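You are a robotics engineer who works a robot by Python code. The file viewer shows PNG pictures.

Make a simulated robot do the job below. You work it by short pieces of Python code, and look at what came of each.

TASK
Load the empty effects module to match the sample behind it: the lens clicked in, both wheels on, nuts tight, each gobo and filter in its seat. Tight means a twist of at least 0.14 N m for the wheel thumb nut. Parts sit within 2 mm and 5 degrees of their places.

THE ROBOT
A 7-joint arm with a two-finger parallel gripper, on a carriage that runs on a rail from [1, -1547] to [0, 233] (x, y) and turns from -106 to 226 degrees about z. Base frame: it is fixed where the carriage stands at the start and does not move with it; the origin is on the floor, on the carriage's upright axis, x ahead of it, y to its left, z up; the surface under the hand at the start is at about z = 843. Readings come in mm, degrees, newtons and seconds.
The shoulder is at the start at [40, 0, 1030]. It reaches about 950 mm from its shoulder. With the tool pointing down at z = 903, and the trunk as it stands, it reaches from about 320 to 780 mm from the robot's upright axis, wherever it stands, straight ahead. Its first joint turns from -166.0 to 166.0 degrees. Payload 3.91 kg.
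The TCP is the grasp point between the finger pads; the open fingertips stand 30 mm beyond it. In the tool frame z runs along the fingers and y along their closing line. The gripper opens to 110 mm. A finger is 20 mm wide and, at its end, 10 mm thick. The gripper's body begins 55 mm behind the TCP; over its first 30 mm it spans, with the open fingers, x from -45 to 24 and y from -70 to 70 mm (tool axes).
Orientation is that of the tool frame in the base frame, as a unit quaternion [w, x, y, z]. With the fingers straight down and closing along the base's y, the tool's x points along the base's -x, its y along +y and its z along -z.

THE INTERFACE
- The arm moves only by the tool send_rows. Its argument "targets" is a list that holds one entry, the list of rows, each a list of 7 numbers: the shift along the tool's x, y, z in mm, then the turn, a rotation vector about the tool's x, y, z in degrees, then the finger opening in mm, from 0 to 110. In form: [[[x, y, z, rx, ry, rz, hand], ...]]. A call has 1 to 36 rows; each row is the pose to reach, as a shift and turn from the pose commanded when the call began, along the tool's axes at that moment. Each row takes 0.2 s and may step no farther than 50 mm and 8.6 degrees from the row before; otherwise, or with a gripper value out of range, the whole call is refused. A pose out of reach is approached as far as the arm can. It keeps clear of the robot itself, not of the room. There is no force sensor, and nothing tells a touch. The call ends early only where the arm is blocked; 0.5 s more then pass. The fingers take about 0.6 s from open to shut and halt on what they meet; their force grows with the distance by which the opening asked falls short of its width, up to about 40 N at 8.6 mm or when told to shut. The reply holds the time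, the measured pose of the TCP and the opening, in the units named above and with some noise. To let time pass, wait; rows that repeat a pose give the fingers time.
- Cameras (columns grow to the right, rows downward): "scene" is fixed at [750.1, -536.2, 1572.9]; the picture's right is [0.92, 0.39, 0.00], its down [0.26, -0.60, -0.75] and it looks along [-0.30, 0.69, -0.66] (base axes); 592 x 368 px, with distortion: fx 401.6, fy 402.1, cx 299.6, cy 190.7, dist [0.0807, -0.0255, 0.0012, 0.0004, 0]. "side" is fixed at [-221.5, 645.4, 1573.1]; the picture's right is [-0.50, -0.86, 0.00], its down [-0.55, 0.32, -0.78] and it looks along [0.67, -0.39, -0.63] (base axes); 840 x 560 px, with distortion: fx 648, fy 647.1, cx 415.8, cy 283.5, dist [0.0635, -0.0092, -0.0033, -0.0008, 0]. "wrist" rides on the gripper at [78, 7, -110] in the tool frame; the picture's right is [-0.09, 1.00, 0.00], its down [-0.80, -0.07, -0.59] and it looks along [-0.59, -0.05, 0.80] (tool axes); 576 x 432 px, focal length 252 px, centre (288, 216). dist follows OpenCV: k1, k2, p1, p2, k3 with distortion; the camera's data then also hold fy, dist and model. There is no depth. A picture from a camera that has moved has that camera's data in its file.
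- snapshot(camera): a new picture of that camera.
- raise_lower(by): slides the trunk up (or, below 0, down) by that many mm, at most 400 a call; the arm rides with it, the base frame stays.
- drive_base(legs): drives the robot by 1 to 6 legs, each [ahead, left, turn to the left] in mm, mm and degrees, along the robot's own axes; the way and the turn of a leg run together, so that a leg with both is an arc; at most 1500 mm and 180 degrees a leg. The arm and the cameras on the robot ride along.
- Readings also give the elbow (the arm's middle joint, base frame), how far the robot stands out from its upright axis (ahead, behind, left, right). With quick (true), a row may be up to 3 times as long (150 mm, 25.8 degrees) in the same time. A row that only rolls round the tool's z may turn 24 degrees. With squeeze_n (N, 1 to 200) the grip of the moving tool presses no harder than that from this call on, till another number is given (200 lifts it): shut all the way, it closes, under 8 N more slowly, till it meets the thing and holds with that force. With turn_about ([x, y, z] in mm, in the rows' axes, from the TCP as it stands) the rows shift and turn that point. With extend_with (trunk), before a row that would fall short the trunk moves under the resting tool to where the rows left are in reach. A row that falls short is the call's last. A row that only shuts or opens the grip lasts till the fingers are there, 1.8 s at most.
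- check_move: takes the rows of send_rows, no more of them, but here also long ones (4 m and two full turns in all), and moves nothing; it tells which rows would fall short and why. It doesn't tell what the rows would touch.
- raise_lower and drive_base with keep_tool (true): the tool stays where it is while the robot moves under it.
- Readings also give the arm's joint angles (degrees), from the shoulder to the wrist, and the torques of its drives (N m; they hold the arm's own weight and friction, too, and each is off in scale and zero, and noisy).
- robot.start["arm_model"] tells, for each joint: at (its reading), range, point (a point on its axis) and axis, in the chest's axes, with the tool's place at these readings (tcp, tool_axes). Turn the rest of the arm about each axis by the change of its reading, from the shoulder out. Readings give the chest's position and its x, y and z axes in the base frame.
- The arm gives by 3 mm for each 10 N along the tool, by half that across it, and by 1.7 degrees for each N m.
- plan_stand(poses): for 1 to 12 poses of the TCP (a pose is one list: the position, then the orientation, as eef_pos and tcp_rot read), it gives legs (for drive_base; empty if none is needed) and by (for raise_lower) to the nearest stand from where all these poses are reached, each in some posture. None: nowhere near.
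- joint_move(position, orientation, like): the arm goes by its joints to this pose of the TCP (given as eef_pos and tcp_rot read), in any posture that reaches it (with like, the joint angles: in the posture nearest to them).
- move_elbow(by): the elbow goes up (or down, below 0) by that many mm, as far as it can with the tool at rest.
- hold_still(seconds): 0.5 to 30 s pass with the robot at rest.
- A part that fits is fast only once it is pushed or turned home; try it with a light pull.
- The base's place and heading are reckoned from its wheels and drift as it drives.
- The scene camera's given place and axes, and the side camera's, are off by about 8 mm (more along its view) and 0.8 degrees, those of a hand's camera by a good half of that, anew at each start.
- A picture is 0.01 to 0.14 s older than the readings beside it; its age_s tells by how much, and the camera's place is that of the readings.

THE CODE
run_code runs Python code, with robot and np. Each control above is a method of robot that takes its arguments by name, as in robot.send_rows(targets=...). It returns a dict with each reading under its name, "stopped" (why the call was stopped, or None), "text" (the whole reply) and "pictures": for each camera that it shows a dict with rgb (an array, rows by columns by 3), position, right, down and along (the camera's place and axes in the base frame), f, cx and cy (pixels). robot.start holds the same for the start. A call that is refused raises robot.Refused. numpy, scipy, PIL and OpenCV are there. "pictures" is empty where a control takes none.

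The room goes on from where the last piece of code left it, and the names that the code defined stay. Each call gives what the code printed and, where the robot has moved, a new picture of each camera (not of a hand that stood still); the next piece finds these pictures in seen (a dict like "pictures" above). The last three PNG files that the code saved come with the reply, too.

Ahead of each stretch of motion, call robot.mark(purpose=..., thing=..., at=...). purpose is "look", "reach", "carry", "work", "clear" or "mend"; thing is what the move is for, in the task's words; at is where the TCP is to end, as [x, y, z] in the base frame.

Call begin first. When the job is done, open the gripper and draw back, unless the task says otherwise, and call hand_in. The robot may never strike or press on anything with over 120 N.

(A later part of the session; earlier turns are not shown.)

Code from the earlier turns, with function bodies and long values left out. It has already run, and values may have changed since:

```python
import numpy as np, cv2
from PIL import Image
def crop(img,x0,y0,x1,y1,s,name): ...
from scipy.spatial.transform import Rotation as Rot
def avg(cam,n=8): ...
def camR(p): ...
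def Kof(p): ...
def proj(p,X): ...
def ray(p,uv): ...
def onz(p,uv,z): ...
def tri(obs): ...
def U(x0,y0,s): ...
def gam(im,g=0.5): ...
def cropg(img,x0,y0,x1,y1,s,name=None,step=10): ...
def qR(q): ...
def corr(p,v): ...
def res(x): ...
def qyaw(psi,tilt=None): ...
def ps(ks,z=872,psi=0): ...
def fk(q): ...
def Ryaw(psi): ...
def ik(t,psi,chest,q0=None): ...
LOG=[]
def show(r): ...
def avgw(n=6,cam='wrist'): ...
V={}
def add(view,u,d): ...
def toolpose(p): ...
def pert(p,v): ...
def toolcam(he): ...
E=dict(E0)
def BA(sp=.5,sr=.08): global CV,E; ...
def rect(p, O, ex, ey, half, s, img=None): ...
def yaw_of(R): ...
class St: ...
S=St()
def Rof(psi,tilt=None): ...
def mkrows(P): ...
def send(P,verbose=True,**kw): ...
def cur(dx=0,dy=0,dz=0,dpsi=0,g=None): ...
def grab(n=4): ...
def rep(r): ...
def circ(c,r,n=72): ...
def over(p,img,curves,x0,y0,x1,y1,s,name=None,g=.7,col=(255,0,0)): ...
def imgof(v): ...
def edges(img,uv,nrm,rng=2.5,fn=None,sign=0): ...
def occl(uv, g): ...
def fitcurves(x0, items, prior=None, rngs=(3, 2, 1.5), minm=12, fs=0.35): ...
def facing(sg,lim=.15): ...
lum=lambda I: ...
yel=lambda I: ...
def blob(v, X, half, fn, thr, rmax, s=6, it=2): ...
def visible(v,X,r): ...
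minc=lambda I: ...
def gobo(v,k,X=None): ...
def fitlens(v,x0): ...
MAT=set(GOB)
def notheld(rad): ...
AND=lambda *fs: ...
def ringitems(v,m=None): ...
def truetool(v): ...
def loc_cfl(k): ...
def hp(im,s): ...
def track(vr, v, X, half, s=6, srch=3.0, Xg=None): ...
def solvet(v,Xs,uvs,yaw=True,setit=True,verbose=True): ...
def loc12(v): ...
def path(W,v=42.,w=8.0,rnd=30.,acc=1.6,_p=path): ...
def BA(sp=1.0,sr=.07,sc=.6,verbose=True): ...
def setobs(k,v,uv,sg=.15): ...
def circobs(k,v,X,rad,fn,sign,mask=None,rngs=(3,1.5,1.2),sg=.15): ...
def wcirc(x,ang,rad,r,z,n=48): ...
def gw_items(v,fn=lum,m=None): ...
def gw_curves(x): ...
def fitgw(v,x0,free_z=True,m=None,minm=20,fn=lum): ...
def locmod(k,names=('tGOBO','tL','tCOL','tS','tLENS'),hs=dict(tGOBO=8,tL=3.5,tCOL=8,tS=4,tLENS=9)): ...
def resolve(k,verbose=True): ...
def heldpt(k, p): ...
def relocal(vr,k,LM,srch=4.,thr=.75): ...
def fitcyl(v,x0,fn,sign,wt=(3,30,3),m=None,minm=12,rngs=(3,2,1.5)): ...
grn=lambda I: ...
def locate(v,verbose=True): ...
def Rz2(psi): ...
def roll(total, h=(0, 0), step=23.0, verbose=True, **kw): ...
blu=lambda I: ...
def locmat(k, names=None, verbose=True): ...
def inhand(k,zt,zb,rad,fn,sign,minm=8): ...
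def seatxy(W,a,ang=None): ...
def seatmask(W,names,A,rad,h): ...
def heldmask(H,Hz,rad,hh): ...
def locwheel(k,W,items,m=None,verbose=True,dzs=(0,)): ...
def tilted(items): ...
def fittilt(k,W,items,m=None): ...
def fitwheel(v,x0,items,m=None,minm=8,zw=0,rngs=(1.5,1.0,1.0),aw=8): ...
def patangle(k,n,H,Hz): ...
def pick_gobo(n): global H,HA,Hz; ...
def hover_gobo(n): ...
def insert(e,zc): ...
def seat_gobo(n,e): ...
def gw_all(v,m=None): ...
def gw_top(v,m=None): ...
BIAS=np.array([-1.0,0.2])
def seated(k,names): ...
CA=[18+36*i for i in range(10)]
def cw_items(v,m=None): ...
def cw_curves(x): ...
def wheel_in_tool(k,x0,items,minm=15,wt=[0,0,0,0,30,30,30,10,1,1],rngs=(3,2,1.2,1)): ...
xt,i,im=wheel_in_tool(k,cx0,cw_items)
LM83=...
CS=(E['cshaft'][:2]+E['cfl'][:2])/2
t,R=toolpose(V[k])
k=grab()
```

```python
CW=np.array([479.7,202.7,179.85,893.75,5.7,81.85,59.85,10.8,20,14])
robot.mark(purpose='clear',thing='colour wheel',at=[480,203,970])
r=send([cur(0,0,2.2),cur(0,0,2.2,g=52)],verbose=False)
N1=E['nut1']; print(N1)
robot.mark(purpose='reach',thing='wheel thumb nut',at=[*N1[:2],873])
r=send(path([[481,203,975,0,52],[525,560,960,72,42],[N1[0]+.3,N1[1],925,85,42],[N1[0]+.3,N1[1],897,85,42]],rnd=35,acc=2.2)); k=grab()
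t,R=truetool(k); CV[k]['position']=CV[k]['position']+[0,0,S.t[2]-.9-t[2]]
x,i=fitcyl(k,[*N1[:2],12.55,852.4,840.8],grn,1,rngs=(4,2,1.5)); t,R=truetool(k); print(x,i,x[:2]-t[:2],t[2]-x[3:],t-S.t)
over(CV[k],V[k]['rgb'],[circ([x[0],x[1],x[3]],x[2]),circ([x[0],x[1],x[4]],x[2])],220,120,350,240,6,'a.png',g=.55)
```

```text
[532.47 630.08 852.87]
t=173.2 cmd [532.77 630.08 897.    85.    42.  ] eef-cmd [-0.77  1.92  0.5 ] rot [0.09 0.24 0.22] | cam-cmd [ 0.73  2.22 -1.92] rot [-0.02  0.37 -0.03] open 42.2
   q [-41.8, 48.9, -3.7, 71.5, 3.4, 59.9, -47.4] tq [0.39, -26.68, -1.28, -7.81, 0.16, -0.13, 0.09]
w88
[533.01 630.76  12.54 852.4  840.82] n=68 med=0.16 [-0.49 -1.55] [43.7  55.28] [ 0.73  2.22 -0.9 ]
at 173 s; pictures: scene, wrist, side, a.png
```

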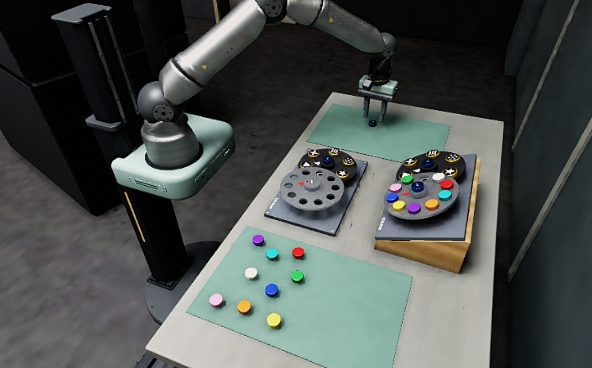

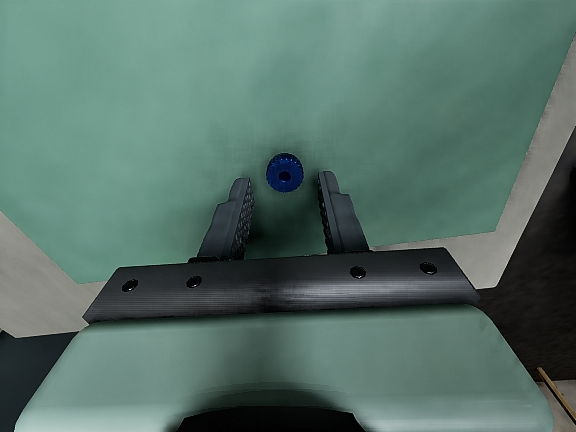

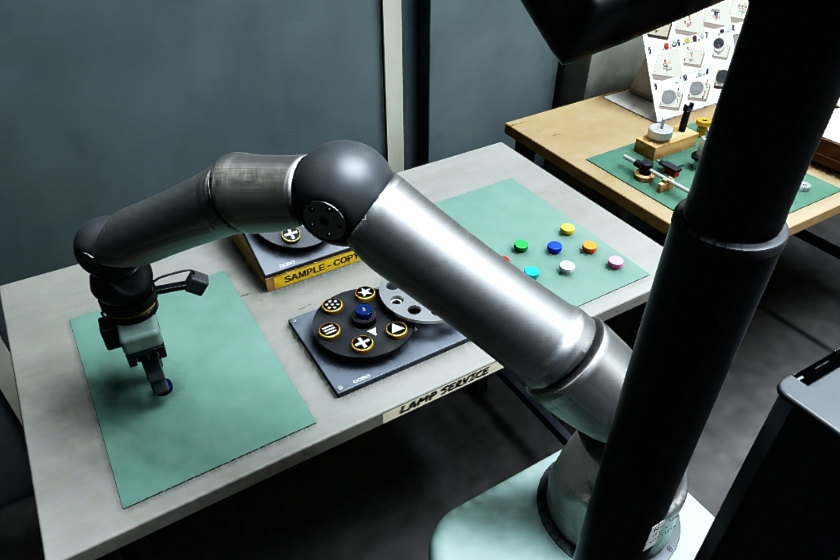

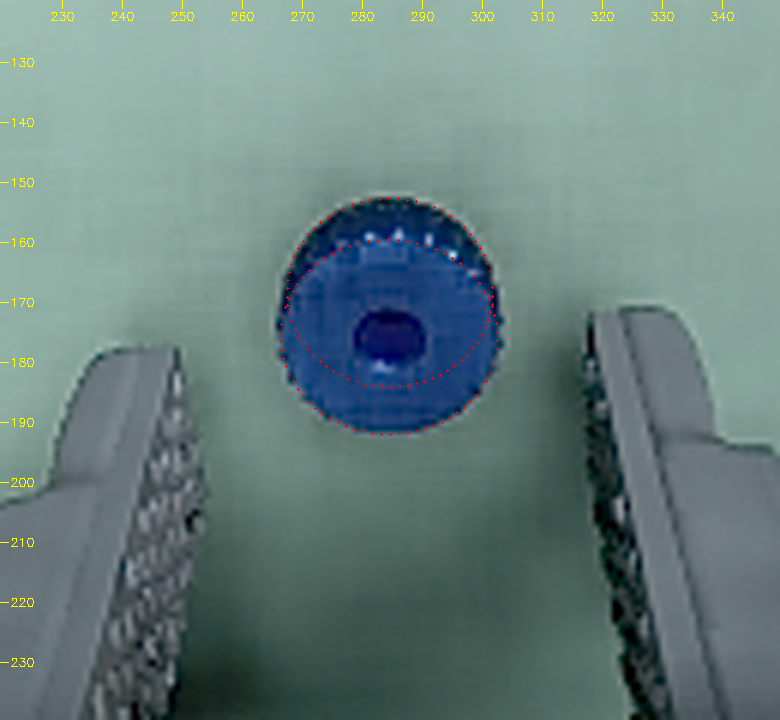

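```python
r=send(path([cur(-0.2,-0.7,873.9-S.t[2])],v=18),verbose=False)
r=send([cur(g=0)],squeeze_n=25); k=grab()
t,R=truetool(k); CV[k]['position']=CV[k]['position']+[0,0,S.t[2]-.5-t[2]]
H,Hz,x=inhand(k,852.4,840.8,12.55,grn,1,minm=6)
a=over(CV[k],V[k]['rgb'],[circ([x[0],x[1],x[3]],x[2]),circ([x[0],x[1],x[4]],x[2])],240,140,330,240,6,None,g=.55)
assert 23<r['opening']<25
psi=165; tg=CS-Rz2(psi)@H-[0.2,0.6]
robot.mark(purpose='carry',thing='wheel thumb nut',at=[*tg,944])
r=send(path([[S.t[0],S.t[1]-3,950,88,0],[*tg,985,psi,0],[*tg,958.5,psi,0]],rnd=35,acc=2.2)); k=grab()
def hubmask(mk):
    return mk
def cw_mount(v,m=None):
    it=[(v,lambda x:circ([x[0],x[1],x[3]],x[5],160),AND(facing(-1,-.3),m),None,0)]
    for a in CA:
        it+=[(v,lambda x,a=a:wcirc(x,a,x[6],x[7],x[3],32),AND(facing(1,0),m),None,0),(v,lambda x,a=a:wcirc(x,a,x[6],x[7],x[3],32),AND(facing(-1,.2),m),lum,1)]
    return it
t,R,x=locwheel(k,CW,cw_mount,notheld(13)); print('nut bottom',heldpt(k,[*H,-Hz-12]),'shaft',CS)
b=over(CV[k],V[k]['rgb'],cw_curves(np.r_[CW[:2],x[2],CW[3:]]),140,20,440,260,2.5,None,g=.8)
Image.fromarray(np.hstack([a,b[:600]])).save('a.png')
```

```text
t=175.2 cmd [532.57 629.38 873.9   85.     0.  ] eef-cmd [-1.87  0.42 -1.1 ] rot [0.09 0.24 0.06] | cam-cmd [ 1.05 -0.62 -0.48] rot [ 0.06  0.29 -0.08] open 24.2
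   q [-41.5, 50.4, -3.5, 72.6, 3.4, 57.1, -47.4] tq [-0.09, -26.44, -0.82, -8.11, 0.05, -0.01, 0.09]
w89
in hand [0.83 0.15] top below tcp 21.00 r 12.54 n=39 med=0.09
t=178.6 cmd [480.45 202.1  958.5  165.     0.  ] eef-cmd [-1.05  0.6  -1.6 ] rot [ 0.13  0.1  -0.06] | cam-cmd [-1.52  0.2  -1.87] rot [ 0.01  0.1  -0.12] open 24.0
   q [6.6, 17.7, 4.4, 115.5, -1.7, 47.0, -166.1] tq [0.36, -16.71, -0.52, -7.07, 0.15, -0.1, 0.11]
w90
w90 tool [479.66 201.86 956.81] -cmd [-0.8  -0.24 -1.69] wheel angle 179.87 n=368 med=0.15
nut bottom [478.76 201.94 923.81] shaft [479.81 202.77]
at 179 s; pictures: scene, wrist, side, a.png
```

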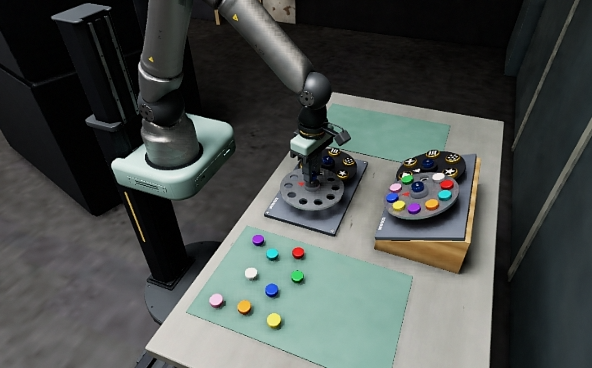

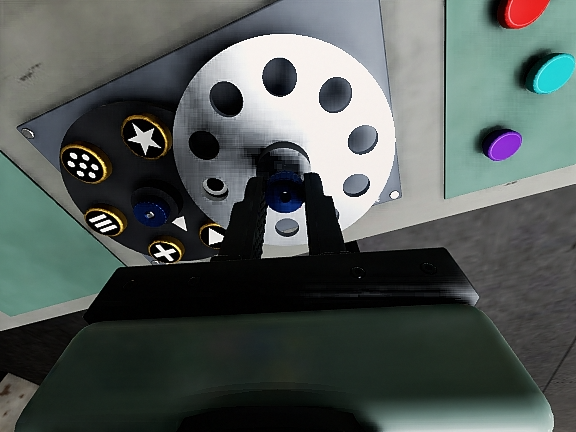

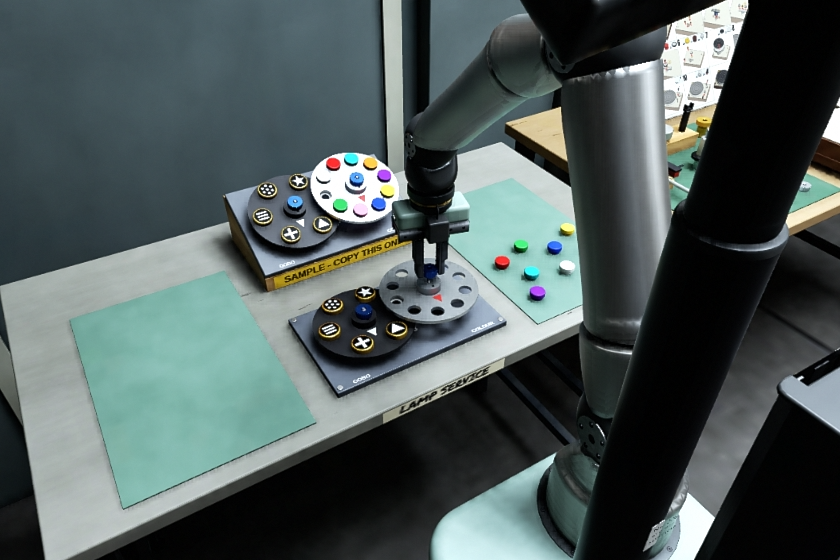

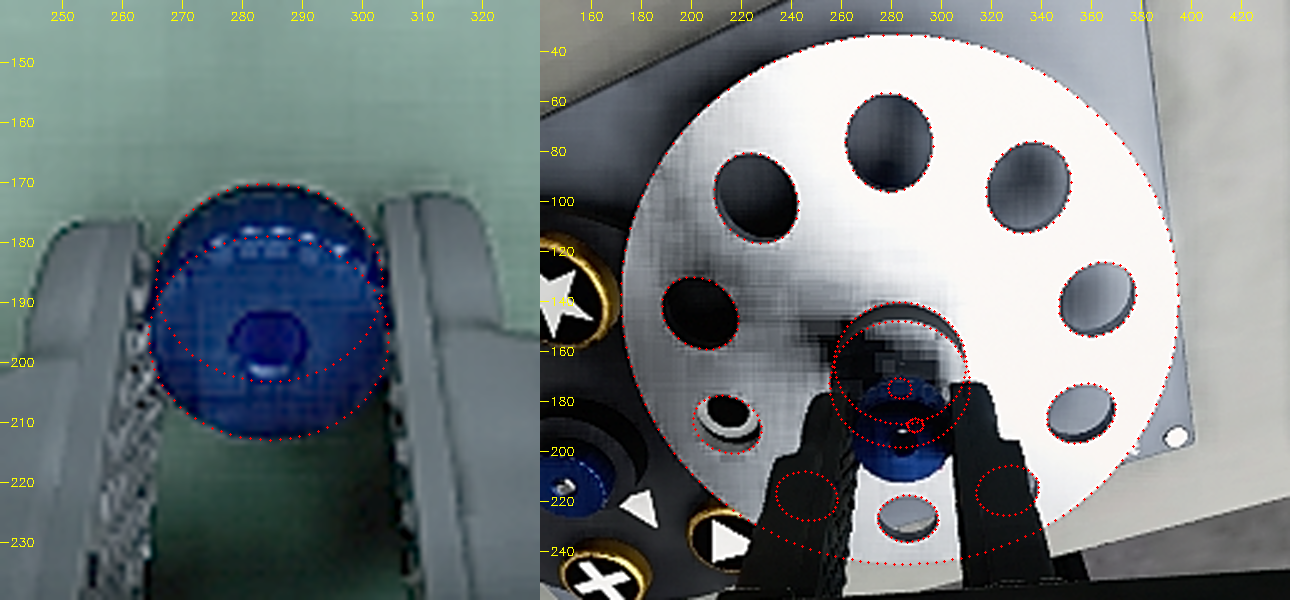

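```python
import inspect
k=grab(4)
Image.fromarray(cv2.resize(gam(V[k]['rgb'],.7),None,fx=2,fy=2,interpolation=cv2.INTER_CUBIC)).save('a.png')
print(H,Hz,CW,CS)
t,R,x=locwheel(k,CW,cw_mount,heldmask(H,Hz,13,12))
print(heldpt(k,[*H,-Hz-12]))
print(S.r['text'])
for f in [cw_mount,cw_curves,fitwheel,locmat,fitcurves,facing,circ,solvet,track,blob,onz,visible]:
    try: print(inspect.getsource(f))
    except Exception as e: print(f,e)
print(E)
print(MAT,BIAS)
```

```text
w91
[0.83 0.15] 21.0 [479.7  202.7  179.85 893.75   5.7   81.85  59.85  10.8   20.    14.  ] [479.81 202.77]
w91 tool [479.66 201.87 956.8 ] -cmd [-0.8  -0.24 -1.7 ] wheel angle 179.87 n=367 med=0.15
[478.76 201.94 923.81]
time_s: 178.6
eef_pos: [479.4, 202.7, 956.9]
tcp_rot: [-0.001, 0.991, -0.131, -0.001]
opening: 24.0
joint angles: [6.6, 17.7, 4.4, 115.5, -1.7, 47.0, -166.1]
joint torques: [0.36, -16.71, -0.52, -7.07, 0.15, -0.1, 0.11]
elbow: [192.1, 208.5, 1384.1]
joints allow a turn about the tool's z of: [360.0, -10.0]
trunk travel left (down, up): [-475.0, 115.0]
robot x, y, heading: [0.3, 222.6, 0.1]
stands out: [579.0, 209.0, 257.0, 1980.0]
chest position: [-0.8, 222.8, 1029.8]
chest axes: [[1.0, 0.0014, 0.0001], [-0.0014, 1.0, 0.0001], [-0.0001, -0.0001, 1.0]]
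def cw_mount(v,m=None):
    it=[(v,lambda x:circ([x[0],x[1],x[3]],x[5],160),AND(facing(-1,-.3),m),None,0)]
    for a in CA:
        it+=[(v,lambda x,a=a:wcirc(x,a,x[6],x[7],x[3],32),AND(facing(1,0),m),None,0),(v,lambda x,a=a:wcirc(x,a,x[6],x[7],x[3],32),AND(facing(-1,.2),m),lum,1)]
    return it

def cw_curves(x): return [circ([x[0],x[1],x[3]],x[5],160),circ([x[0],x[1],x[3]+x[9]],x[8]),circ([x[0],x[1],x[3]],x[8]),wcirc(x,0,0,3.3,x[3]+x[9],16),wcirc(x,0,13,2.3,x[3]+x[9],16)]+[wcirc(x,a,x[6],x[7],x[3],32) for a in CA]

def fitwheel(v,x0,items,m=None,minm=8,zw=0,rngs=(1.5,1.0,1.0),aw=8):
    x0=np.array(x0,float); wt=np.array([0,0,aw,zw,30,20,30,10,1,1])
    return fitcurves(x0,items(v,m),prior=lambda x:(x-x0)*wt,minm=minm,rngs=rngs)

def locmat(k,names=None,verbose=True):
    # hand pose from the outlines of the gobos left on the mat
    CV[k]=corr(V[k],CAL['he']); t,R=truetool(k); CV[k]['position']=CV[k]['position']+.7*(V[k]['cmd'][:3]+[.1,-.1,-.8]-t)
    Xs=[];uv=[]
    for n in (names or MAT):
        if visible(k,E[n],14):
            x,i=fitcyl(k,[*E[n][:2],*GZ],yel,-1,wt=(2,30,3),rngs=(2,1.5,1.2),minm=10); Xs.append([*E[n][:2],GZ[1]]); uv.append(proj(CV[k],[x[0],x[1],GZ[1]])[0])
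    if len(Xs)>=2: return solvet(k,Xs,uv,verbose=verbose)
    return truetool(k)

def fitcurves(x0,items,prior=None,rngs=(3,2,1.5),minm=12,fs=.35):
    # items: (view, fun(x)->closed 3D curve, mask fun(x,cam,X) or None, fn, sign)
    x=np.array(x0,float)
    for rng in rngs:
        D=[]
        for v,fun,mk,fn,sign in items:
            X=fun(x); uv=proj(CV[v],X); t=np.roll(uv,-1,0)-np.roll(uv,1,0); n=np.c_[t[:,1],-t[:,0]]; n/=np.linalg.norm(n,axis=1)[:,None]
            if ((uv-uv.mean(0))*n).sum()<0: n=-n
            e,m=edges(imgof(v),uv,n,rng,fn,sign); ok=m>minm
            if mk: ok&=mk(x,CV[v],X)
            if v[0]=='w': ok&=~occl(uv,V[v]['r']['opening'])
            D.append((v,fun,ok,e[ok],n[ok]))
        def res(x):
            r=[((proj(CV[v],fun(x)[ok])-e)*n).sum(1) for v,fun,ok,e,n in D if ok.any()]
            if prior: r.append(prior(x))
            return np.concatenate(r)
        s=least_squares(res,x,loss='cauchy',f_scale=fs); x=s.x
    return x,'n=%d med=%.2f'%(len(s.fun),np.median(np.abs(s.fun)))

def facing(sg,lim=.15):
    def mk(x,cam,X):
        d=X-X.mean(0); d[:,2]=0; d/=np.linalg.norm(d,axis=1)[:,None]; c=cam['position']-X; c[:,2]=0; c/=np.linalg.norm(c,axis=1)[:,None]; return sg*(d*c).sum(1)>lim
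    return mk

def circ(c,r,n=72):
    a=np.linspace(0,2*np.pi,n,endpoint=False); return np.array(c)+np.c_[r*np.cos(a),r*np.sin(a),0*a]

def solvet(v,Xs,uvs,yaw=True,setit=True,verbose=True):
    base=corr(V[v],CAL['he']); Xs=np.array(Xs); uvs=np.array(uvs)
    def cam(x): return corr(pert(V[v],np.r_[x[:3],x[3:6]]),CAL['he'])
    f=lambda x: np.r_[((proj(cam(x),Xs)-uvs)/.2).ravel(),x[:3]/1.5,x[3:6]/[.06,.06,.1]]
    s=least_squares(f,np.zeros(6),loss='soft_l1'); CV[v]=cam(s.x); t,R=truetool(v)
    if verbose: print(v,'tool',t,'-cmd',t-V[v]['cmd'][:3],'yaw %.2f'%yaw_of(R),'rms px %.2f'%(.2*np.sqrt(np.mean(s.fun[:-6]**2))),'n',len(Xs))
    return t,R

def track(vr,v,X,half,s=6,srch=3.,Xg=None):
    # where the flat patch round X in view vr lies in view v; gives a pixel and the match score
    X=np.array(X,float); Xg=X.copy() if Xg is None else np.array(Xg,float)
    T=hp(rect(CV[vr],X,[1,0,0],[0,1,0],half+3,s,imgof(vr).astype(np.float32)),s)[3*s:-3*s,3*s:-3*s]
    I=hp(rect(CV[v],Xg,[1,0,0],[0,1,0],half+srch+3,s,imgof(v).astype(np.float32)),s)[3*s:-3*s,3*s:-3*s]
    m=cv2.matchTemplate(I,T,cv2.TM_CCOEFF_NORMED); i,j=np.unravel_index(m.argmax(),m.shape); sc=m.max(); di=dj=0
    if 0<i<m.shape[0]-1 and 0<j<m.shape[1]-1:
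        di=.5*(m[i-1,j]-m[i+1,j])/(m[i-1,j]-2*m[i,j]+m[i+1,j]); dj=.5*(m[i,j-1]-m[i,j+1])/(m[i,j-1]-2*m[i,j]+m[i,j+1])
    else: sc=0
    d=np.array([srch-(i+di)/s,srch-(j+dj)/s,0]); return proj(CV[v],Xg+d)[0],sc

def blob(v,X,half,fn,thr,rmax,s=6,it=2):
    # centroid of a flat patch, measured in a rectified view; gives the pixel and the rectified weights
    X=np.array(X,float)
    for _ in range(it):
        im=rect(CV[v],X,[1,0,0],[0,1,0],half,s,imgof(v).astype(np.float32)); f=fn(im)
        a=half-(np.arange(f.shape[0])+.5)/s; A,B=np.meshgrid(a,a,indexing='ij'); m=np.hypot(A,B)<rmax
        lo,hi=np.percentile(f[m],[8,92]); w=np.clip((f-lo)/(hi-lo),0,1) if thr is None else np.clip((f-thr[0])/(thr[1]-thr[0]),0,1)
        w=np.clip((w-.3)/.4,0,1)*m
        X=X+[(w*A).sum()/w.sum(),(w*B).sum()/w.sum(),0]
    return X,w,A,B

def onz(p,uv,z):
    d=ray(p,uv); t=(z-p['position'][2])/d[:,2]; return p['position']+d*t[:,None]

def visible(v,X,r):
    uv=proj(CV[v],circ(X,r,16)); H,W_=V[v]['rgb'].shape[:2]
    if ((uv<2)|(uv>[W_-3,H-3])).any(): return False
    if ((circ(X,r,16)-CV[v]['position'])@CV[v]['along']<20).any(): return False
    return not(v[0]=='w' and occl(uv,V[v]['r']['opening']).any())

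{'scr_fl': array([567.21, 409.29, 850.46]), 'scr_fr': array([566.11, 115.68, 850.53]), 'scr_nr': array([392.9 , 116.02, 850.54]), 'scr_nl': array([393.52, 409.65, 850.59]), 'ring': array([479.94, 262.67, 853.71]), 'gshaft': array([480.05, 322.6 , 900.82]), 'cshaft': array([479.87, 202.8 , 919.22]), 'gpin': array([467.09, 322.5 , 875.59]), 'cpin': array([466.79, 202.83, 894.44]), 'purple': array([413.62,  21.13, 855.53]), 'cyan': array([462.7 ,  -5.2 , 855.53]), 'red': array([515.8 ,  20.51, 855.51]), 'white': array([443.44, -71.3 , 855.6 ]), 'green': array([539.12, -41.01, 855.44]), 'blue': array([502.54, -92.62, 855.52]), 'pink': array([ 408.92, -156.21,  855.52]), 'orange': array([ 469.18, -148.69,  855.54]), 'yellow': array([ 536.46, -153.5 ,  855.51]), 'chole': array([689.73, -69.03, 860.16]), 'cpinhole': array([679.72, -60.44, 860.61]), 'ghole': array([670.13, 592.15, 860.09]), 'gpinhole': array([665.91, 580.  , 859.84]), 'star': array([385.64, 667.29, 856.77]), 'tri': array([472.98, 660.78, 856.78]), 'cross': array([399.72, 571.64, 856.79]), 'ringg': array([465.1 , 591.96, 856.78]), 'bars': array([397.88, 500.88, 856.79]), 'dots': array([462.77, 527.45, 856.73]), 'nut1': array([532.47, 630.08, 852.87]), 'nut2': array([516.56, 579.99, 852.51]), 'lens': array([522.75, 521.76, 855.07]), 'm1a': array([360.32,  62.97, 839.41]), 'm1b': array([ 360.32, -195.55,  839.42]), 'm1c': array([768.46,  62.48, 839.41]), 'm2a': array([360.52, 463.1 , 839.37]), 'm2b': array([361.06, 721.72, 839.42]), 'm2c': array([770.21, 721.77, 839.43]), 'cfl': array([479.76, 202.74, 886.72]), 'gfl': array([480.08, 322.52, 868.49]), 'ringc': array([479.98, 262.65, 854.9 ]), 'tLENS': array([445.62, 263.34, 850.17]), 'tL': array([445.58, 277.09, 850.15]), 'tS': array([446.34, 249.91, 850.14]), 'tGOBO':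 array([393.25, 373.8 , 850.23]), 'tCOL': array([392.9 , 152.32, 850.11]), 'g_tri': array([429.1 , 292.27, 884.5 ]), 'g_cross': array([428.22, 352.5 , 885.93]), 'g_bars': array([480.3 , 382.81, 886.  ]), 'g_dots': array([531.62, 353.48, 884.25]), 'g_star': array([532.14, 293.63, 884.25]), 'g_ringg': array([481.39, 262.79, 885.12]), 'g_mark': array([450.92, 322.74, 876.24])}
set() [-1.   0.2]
at 179 s; pictures: a.png
```

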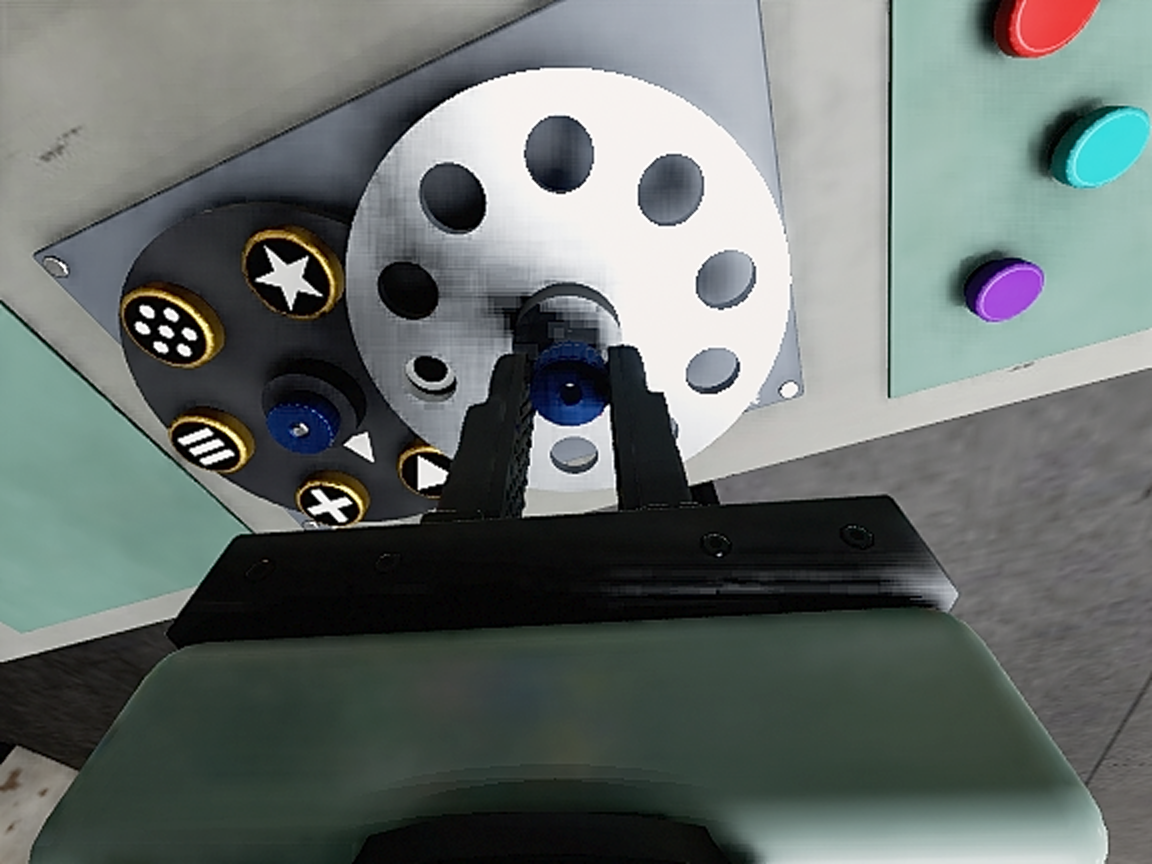

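```python
robot.mark(purpose='carry',thing='wheel thumb nut',at=[479.8+.85,202.77,943.5])
r=insert(np.array([0.9,0.72]),943.2)
k=grab(4)
t,R,x=locwheel(k,CW,cw_mount,heldmask(H,Hz,13,12))
print(heldpt(k,[*H,-Hz-12]), r['joint_torques'] if 'joint_torques' in r else r.keys())
h2,hz2,xx=inhand(k,t[2]-Hz,t[2]-Hz-12,12,None,0)
over(CV[k],V[k]['rgb'],[circ([xx[0],xx[1],xx[3]],xx[2])],220,120,360,260,6,'a.png',g=.6);
```

```text
t=179.9 cmd [481.35 202.82 943.2  165.     0.  ] eef-cmd [-0.95 -0.82  2.2 ] rot [ 0.13  0.1  -0.17] | cam-cmd [-0.5   0.98  0.98] rot [ 0.01  0.13 -0.27] open 24.0
   q [6.6, 19.1, 4.5, 115.8, -1.9, 45.2, -165.7] tq [0.26, -14.29, -0.46, -6.79, 0.14, -0.3, 0.04]
w92
w92 tool [481.19 202.6  944.15] -cmd [-0.17 -0.23  0.95] wheel angle 179.81 n=358 med=0.13
[480.27 202.67 911.15] dict_keys(['stopped', 'text', 'time_s', 'eef_pos', 'tcp_rot', 'opening', 'joint angles', 'joint torques', 'elbow', "joints allow a turn about the tool's z of", 'trunk travel left (down, up)', 'robot x, y, heading', 'stands out', 'chest position', 'chest axes', 'pictures', 'cmd', 'camtool'])
in hand [0.86 0.02] top below tcp 21.00 r 12.35 n=44 med=0.16
at 180 s; pictures: scene, wrist, side, a.png
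```

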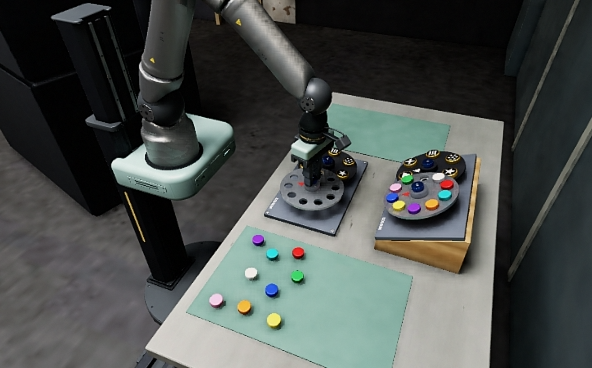

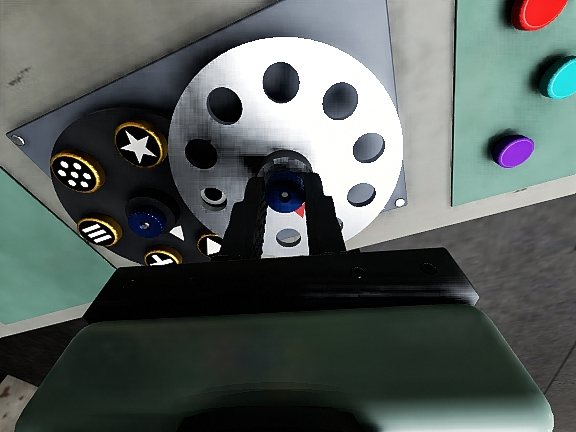

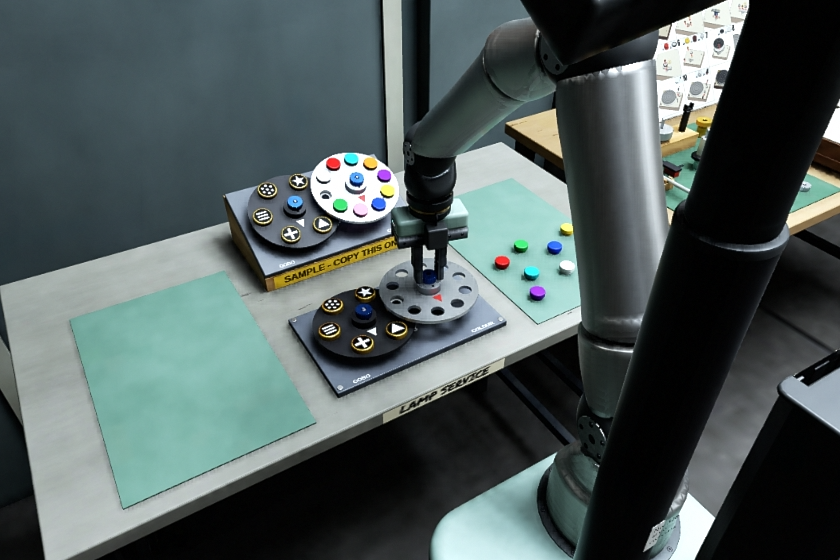

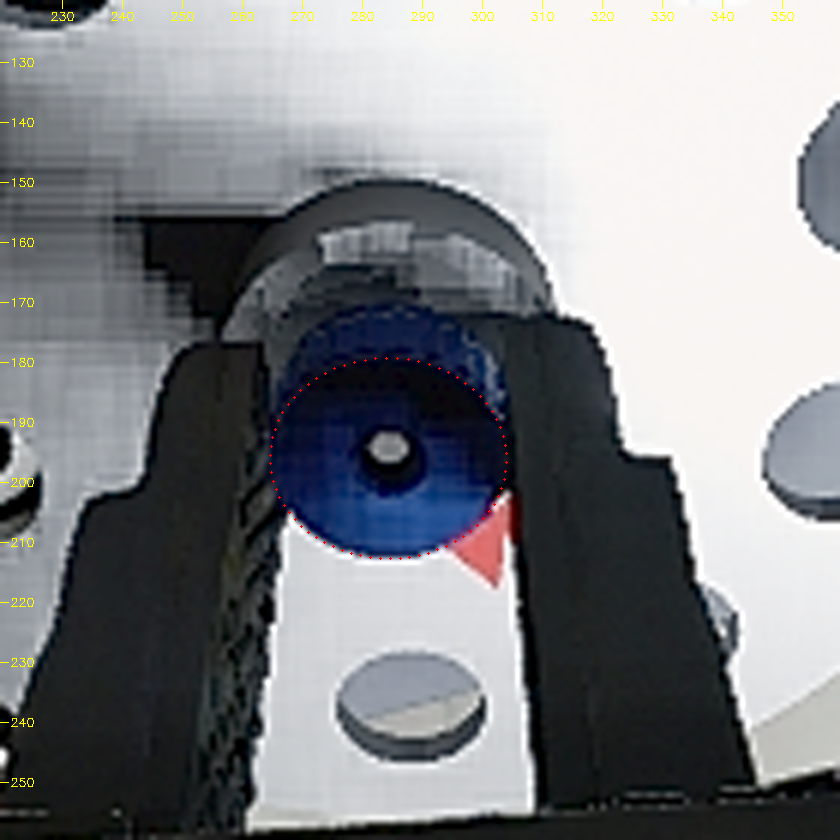

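```python
robot.mark(purpose='work',thing='wheel thumb nut',at=[479.8,202.8,940.5])
r=roll(350,H)
k=grab(3)
t,R,x=locwheel(k,CW,cw_mount,heldmask(H,Hz,13,12))
print(heldpt(k,[*H,-Hz]))
print(r["joints allow a turn about the tool's z of"])
h2,hz2,xx=inhand(k,t[2]-Hz,t[2]-Hz-12,12,None,0)
over(CV[k],V[k]['rgb'],[circ([xx[0],xx[1],xx[3]],xx[2])],220,120,360,260,6,'a.png',g=.6);
```

```text
t=183.7 cmd [ 481.35  202.97  943.2  -185.      0.  ] eef-cmd [-1.35 -1.67 -0.5 ] rot [ 0.23 -0.01 -0.16] | cam-cmd [-0.39 -0.22  0.4 ] rot [ 0.02 -0.15 -0.11] open 24.0
   q [-51.1, 39.2, -70.3, 116.0, 44.8, 58.0, 143.4] tq [-0.98, -14.78, -5.98, -6.79, 0.73, -0.28, 0.09]
w93
w93 tool [481.02 202.83 943.3 ] -cmd [-0.34 -0.15  0.1 ] wheel angle 179.79 n=349 med=0.17
[480.24 202.75 922.3 ]
[40.0, -360.0]
in hand [0.58 0.05] top below tcp 21.00 r 12.41 n=35 med=0.12
at 184 s; pictures: scene, wrist, side, a.png
```

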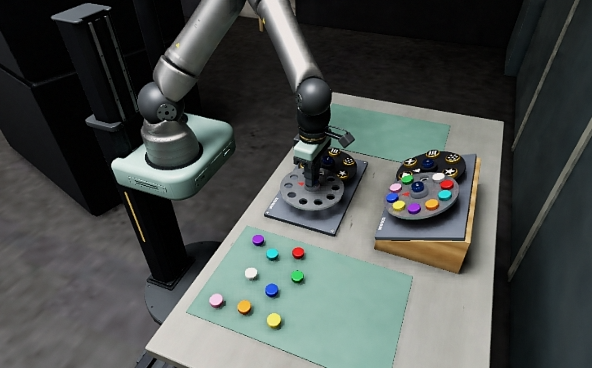

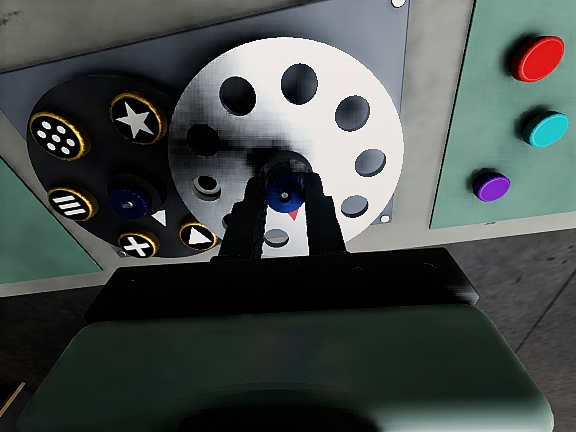

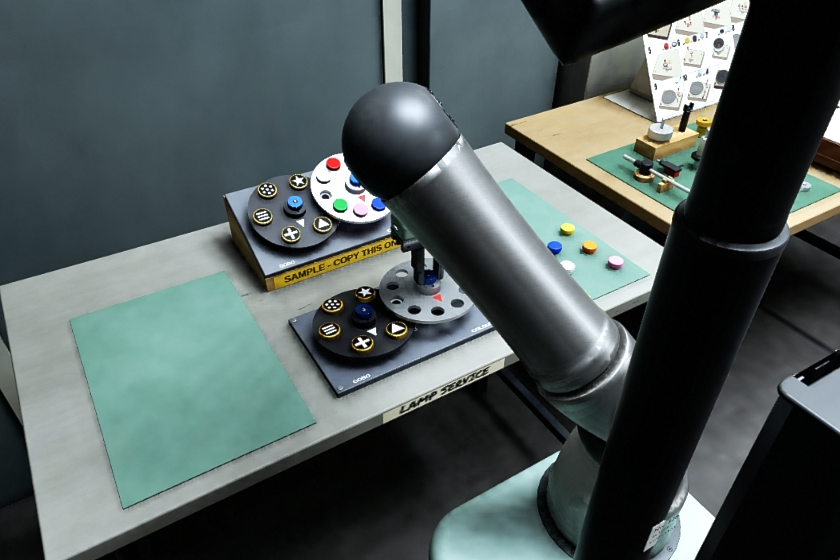

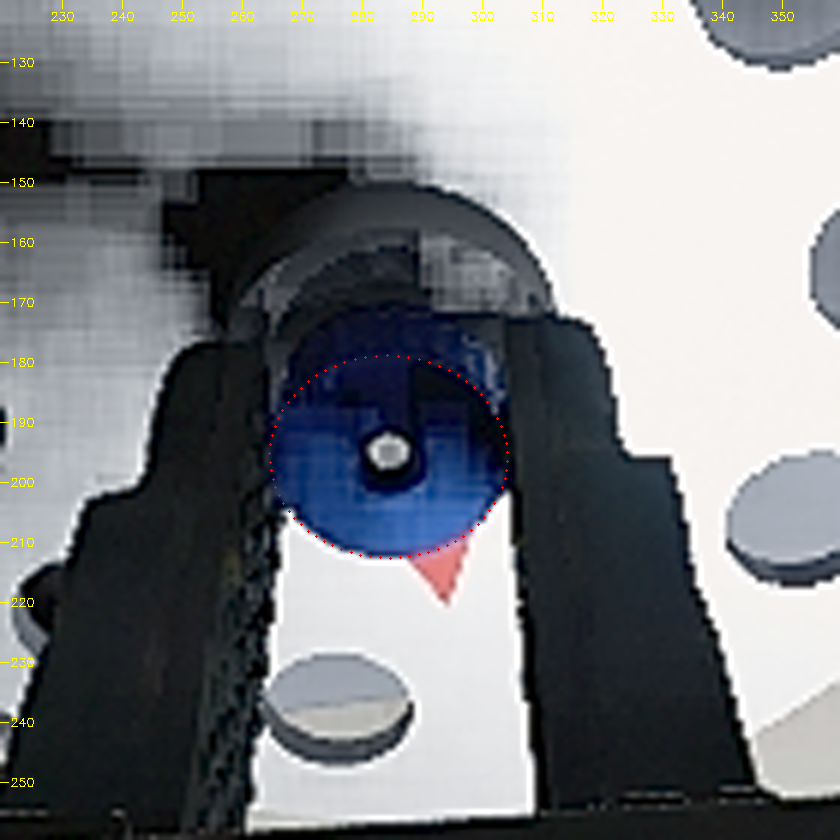

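```python
TURN=350
def stroke(back,fwd,z,sq,xy=(480.3,202.85)):
    global TURN
    send([cur(g=35),np.r_[xy[0],xy[1],z,S.psi,35]],verbose=False)
    r=roll(-back,verbose=False); print('back',r['joint angles'],r["joints allow a turn about the tool's z of"])
    r=send([cur(g=0)],squeeze_n=sq,verbose=False); print('open',r['opening'],'tq',r['joint torques'][-1])
    r=roll(fwd); TURN+=fwd; print('TURN',TURN,r["joints allow a turn about the tool's z of"])
    k=grab(3); t,R,x=locwheel(k,CW,cw_mount,notheld(13)); return k,t
k,t=stroke(350,350,943.0,22)
h2,hz2,xx=inhand(k,921.3,909.3,12.35,None,0)
over(CV[k],V[k]['rgb'],[circ([xx[0],xx[1],xx[3]],xx[2])],220,120,360,260,6,'a.png',g=.6);
if S.r['joint torques'][-1]<.17:
    k,t=stroke(350,350,942.4,22)
    h2,hz2,xx=inhand(k,920.3,908.3,12.35,None,0)
    over(CV[k],V[k]['rgb'],[circ([xx[0],xx[1],xx[3]],xx[2])],220,120,360,260,6,'b.png',g=.6);
```

```text
back [6.7, 19.0, 4.9, 116.3, -2.5, 44.6, -165.5] [360.0, -60.0]
open 24.2 tq 0.12
t=193.6 cmd [ 480.3   202.85  943.   -185.      0.  ] eef-cmd [-0.3   0.05 -1.4 ] rot [-0.11  0.12 -0.04] | cam-cmd [-1.42  0.07 -0.44] rot [-0.16  0.15 -0.12] open 24.2
   q [-51.2, 39.0, -70.2, 116.2, 44.4, 57.6, 143.5] tq [-0.44, -17.39, -7.98, -8.04, 0.2, -0.07, 0.07]
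TURN 700 [40.0, -360.0]
w94
w94 tool [480.21 202.96 941.93] -cmd [-0.09  0.11 -1.07] wheel angle 179.85 n=348 med=0.18
in hand [-0.16  0.16] top below tcp 20.63 r 12.28 n=34 med=0.13
back [7.4, 19.1, 5.6, 116.1, -2.9, 44.9, -165.0] [360.0, -60.0]
open 24.1 tq 0.04
t=203.6 cmd [ 480.3   202.85  942.4  -185.      0.  ] eef-cmd [ 0.8   0.95 -1.1 ] rot [ 0.    0.11 -0.16] | cam-cmd [ 0.4  -0.29 -0.81] rot [-0.07 -0.07 -0.1 ] open 24.2
   q [-51.1, 39.2, -70.3, 116.1, 44.8, 57.8, 143.3] tq [-0.36, -16.56, -6.24, -7.65, 0.3, -0.01, -0.06]
TURN 1050 [40.0, -360.0]
w95
w95 tool [481.   202.85 941.08] -cmd [ 0.7   0.   -1.32] wheel angle 179.89 n=349 med=0.17
in hand [0.53 0.08] top below tcp 20.78 r 12.43 n=33 med=0.14
at 204 s; pictures: scene, wrist, side, a.png, b.png
```

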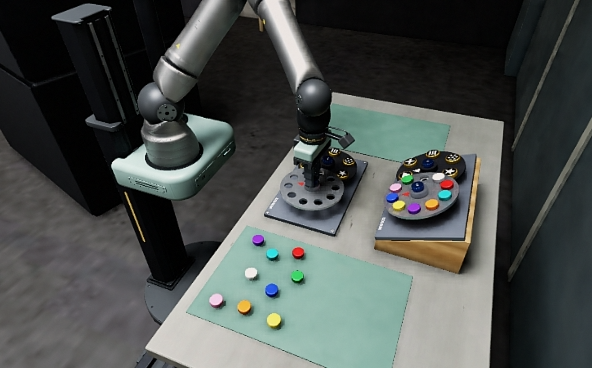

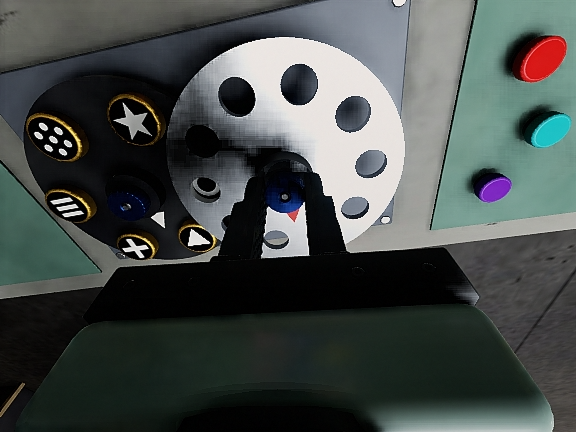

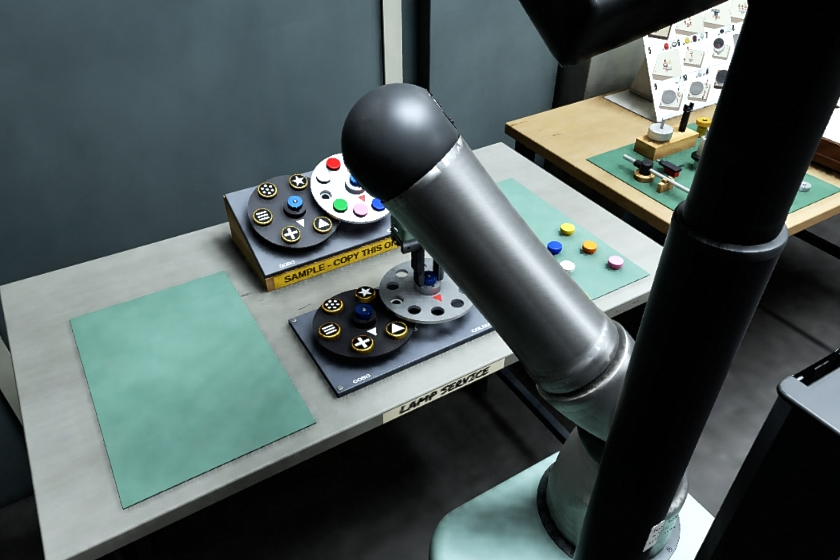

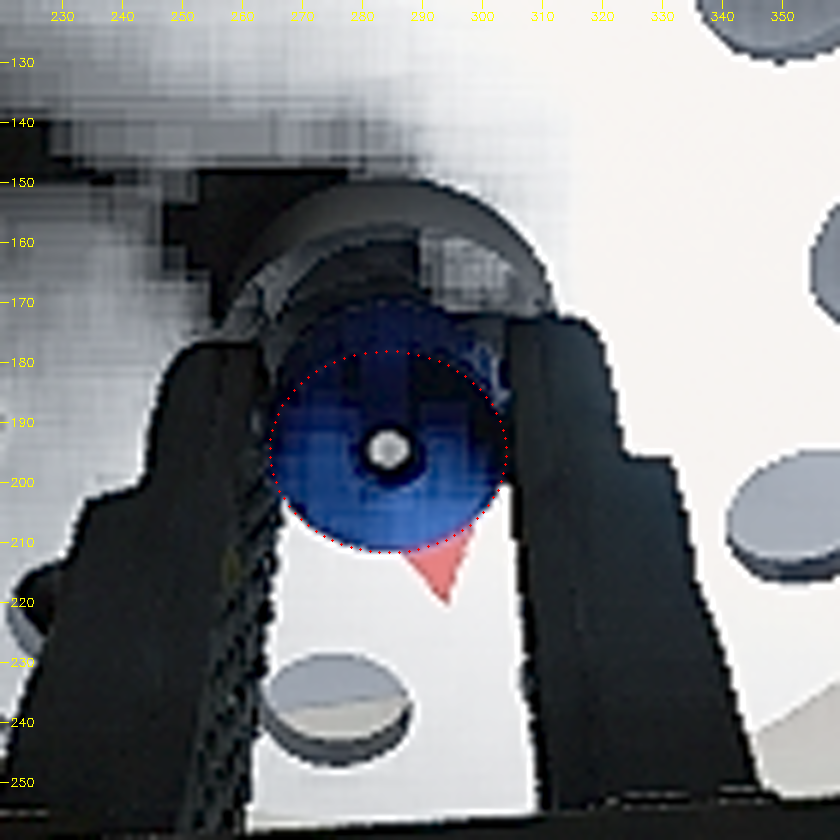

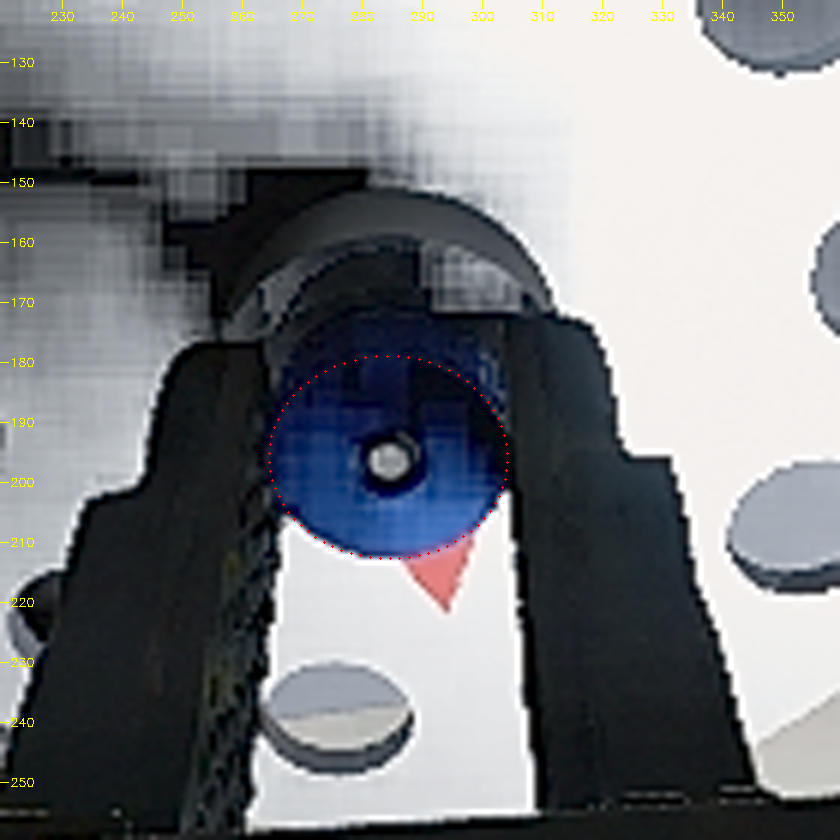

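```python
for i,r in enumerate(LOG):
    if 'cmd' in r and abs(r['cmd'][0]-480)<4 and (abs(r['cmd'][1]-322.6)<4 or abs(r['cmd'][1]-202.8)<3) and r['cmd'][2]<945 and r['time_s']>50:
        print(i,r['time_s'],np.round(r['cmd'],1),r['opening'],r['joint angles'][-1],r['joint torques'][-1])
```

```text
32 53.1 [480.7 322.7 940.  168.    0. ] 23.9 -138.4 0.09
33 54.1 [480.7 322.  932.  168.    0. ] 23.9 -137.8 0.09
34 54.9 [480.9 322.2 926.5 168.    0. ] 23.9 -137.4 -0.03
35 55.4 [480.9 322.2 923.  168.    0. ] 23.9 -137.5 0.01
36 55.9 [480.9 322.6 924.6 168.    0. ] 24.4 -137.5 0.07
37 58.1 [479.2 322.9 924.6   0.    0. ] 24.4 11.7 0.1
38 60.2 [ 480.9  323.   924.6 -165.     0. ] 24.4 156.0 0.1
39 60.9 [ 480.   322.9  924.6 -165.    35. ] 35.2 156.0 0.07
40 64.6 [480.  322.9 924.6 175.   35. ] 35.2 -143.3 0.06
41 65.5 [480.  322.9 924.6 175.    0. ] 24.2 -143.4 0.02
42 69.1 [ 480.   322.9  924.6 -160.     0. ] 24.4 152.0 0.06
43 70.0 [ 480.   322.9  923.8 -160.    35. ] 35.1 152.0 0.05
44 73.7 [480.  322.9 923.8 175.   35. ] 35.1 -143.4 0.01
45 74.6 [480.  322.9 923.8 175.    0. ] 23.7 -143.5 0.04
46 76.6 [480.  322.9 923.8  15.    0. ] 24.2 -1.9 0.06
47 77.9 [480.  322.9 923.8 -75.    0. ] 24.2 78.0 0.09
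48 80.1 [ 480.   322.9  923.8 -160.     0. ] 24.2 151.5 0.16
49 80.9 [ 480.   322.9  923.8 -180.     0. ] 24.2 166.2 0.09
50 81.6 [ 480.   322.9  923.8 -198.     0. ] 24.0 172.4 0.08
51 83.1 [ 480.1  322.9  923.  -198.    35. ] 35.1 171.6 0.06
52 85.7 [480.1 322.9 923.   30.   35. ] 35.1 -25.3 0.1
53 86.4 [480.1 322.9 923.   30.    0. ] 23.9 -25.4 0.18
54 87.1 [480.1 322.9 923.   20.    0. ] 23.9 -16.4 0.06
55 87.9 [480.1 322.9 923.   -2.    0. ] 23.9 3.3 0.12
56 88.6 [480.1 322.9 923.  -24.    0. ] 23.9 23.0 0.06
57 89.4 [480.1 322.9 923.  -46.    0. ] 23.9 41.4 0.1
58 90.3 [480.1 322.9 923.  -81.    0. ] 23.9 71.7 0.11
59 91.2 [ 480.1  322.9  923.  -116.     0. ] 23.9 101.9 0.1
60 92.1 [ 480.1  322.9  923.  -151.     0. ] 23.9 130.3 0.09
61 92.6 [ 480.1  322.9  923.  -151.    35. ] 34.6 130.6 0.04
62 95.4 [480.1 322.9 923.  100.   35. ] 34.6 -86.5 0.09
63 96.2 [480.1 322.9 923.  100.    0. ] 23.7 -87.8 0.06
64 97.2 [480.1 322.9 923.   65.    0. ] 23.7 -56.0 0.05
65 98.2 [480.1 322.9 923.   30.    0. ] 23.7 -24.4 0.1
66 99.3 [480.1 322.9 923.   -5.    0. ] 23.7 6.2 0.03
67 100.2 [480.1 322.9 923.  -40.    0. ] 23.7 36.7 0.03
68 101.1 [480.1 322.9 923.  -70.    0. ] 23.7 61.7 0.06
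69 102.0 [ 480.1  322.9  923.  -100.     0. ] 23.7 87.8 0.24
70 102.7 [ 480.1  322.9  923.  -108.     0. ] 23.7 94.3 0.3
71 103.5 [ 480.1  322.9  923.  -116.     0. ] 23.7 101.3 0.2
72 104.3 [ 480.1  322.9  923.  -124.     0. ] 23.8 108.2 0.16
73 104.9 [ 480.1  322.9  923.  -124.    47. ] 46.9 108.2 0.14
112 169.1 [480.9 202.4 924.5  -0.2   0. ] 39.2 -16.7 0.09
113 169.8 [480.9 202.4 926.7  -0.2  52. ] 52.2 -16.8 0.12
118 179.9 [481.4 202.8 943.2 165.    0. ] 24.0 -165.7 0.04
119 183.7 [ 481.4  203.   943.2 -185.     0. ] 24.0 143.4 0.09
120 184.6 [ 480.3  202.8  943.  -185.    35. ] 35.3 143.1 0.01
121 188.4 [480.3 202.8 943.  165.   35. ] 35.3 -165.5 0.08
122 189.4 [480.3 202.8 943.  165.    0. ] 24.2 -165.4 0.12
123 193.6 [ 480.3  202.8  943.  -185.     0. ] 24.2 143.5 0.07
124 195.1 [ 480.3  202.8  942.4 -185.    35. ] 35.3 143.6 0.05
125 198.9 [480.3 202.8 942.4 165.   35. ] 35.3 -165.0 0.01
126 199.7 [480.3 202.8 942.4 165.    0. ] 24.1 -165.1 0.04
127 203.6 [ 480.3  202.8  942.4 -185.     0. ] 24.2 143.3 -0.06
at 204 s; pictures: none, as the robot has not moved
```

```python
r=roll(28,verbose=False); TURN+=28; print(r['joint angles'],r['joint torques'][-1],r['stopped'])
send([cur(g=35),np.r_[480.1,202.85,941.9,S.psi,35]],verbose=False)
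r=roll(-378,verbose=False); print('back',S.psi,r['joint angles'],r["joints allow a turn about the tool's z of"])
r=send([cur(g=0)],squeeze_n=28,verbose=False); print('open',r['opening'],'tq',r['joint torques'][-1])
def tq7(n=8):
    return np.mean([robot.snapshot(camera='wrist').get('joint torques',[np.nan]*7)[-1] for _ in range(n)])
print('rest',tq7())
r=roll(305); TURN+=305; print(TURN,tq7(),r["joints allow a turn about the tool's z of"])
k=grab(3); t,R,x=locwheel(k,CW,cw_mount,notheld(13))
h2,hz2,xx=inhand(k,919.5,907.5,12.35,None,0)
over(CV[k],V[k]['rgb'],[circ([xx[0],xx[1],xx[3]],xx[2])],220,120,360,260,6,'a.png',g=.6);
```

```text
[-53.5, 43.9, -75.3, 116.3, 49.8, 61.4, 167.0] 0.14 None
back 165.0 [7.5, 19.3, 5.7, 116.1, -2.8, 44.6, -165.2] [360.0, -60.0]
open 24.0 tq 0.1
rest nan
t=213.9 cmd [ 480.1   202.85  941.9  -140.      0.  ] eef-cmd [ 0.5  -0.65 -1.8 ] rot [0.11 0.04 0.13] | cam-cmd [-1.34  1.34 -1.15] rot [0.11 0.03 0.04] open 24.0
   q [-44.9, 31.8, -59.4, 116.2, 35.3, 52.2, 106.2] tq [-0.5, -17.79, -6.57, -8.17, 0.14, -0.01, 0.09]
1383 nan [90.0, -360.0]
w96
w96 tool [480.74 203.31 940.35] -cmd [ 0.64  0.46 -1.55] wheel angle 179.88 n=344 med=0.15
in hand [ 0.46 -0.17] top below tcp 20.85 r 12.33 n=27 med=0.12
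at 214 s; pictures: scene, wrist, side, a.png
```

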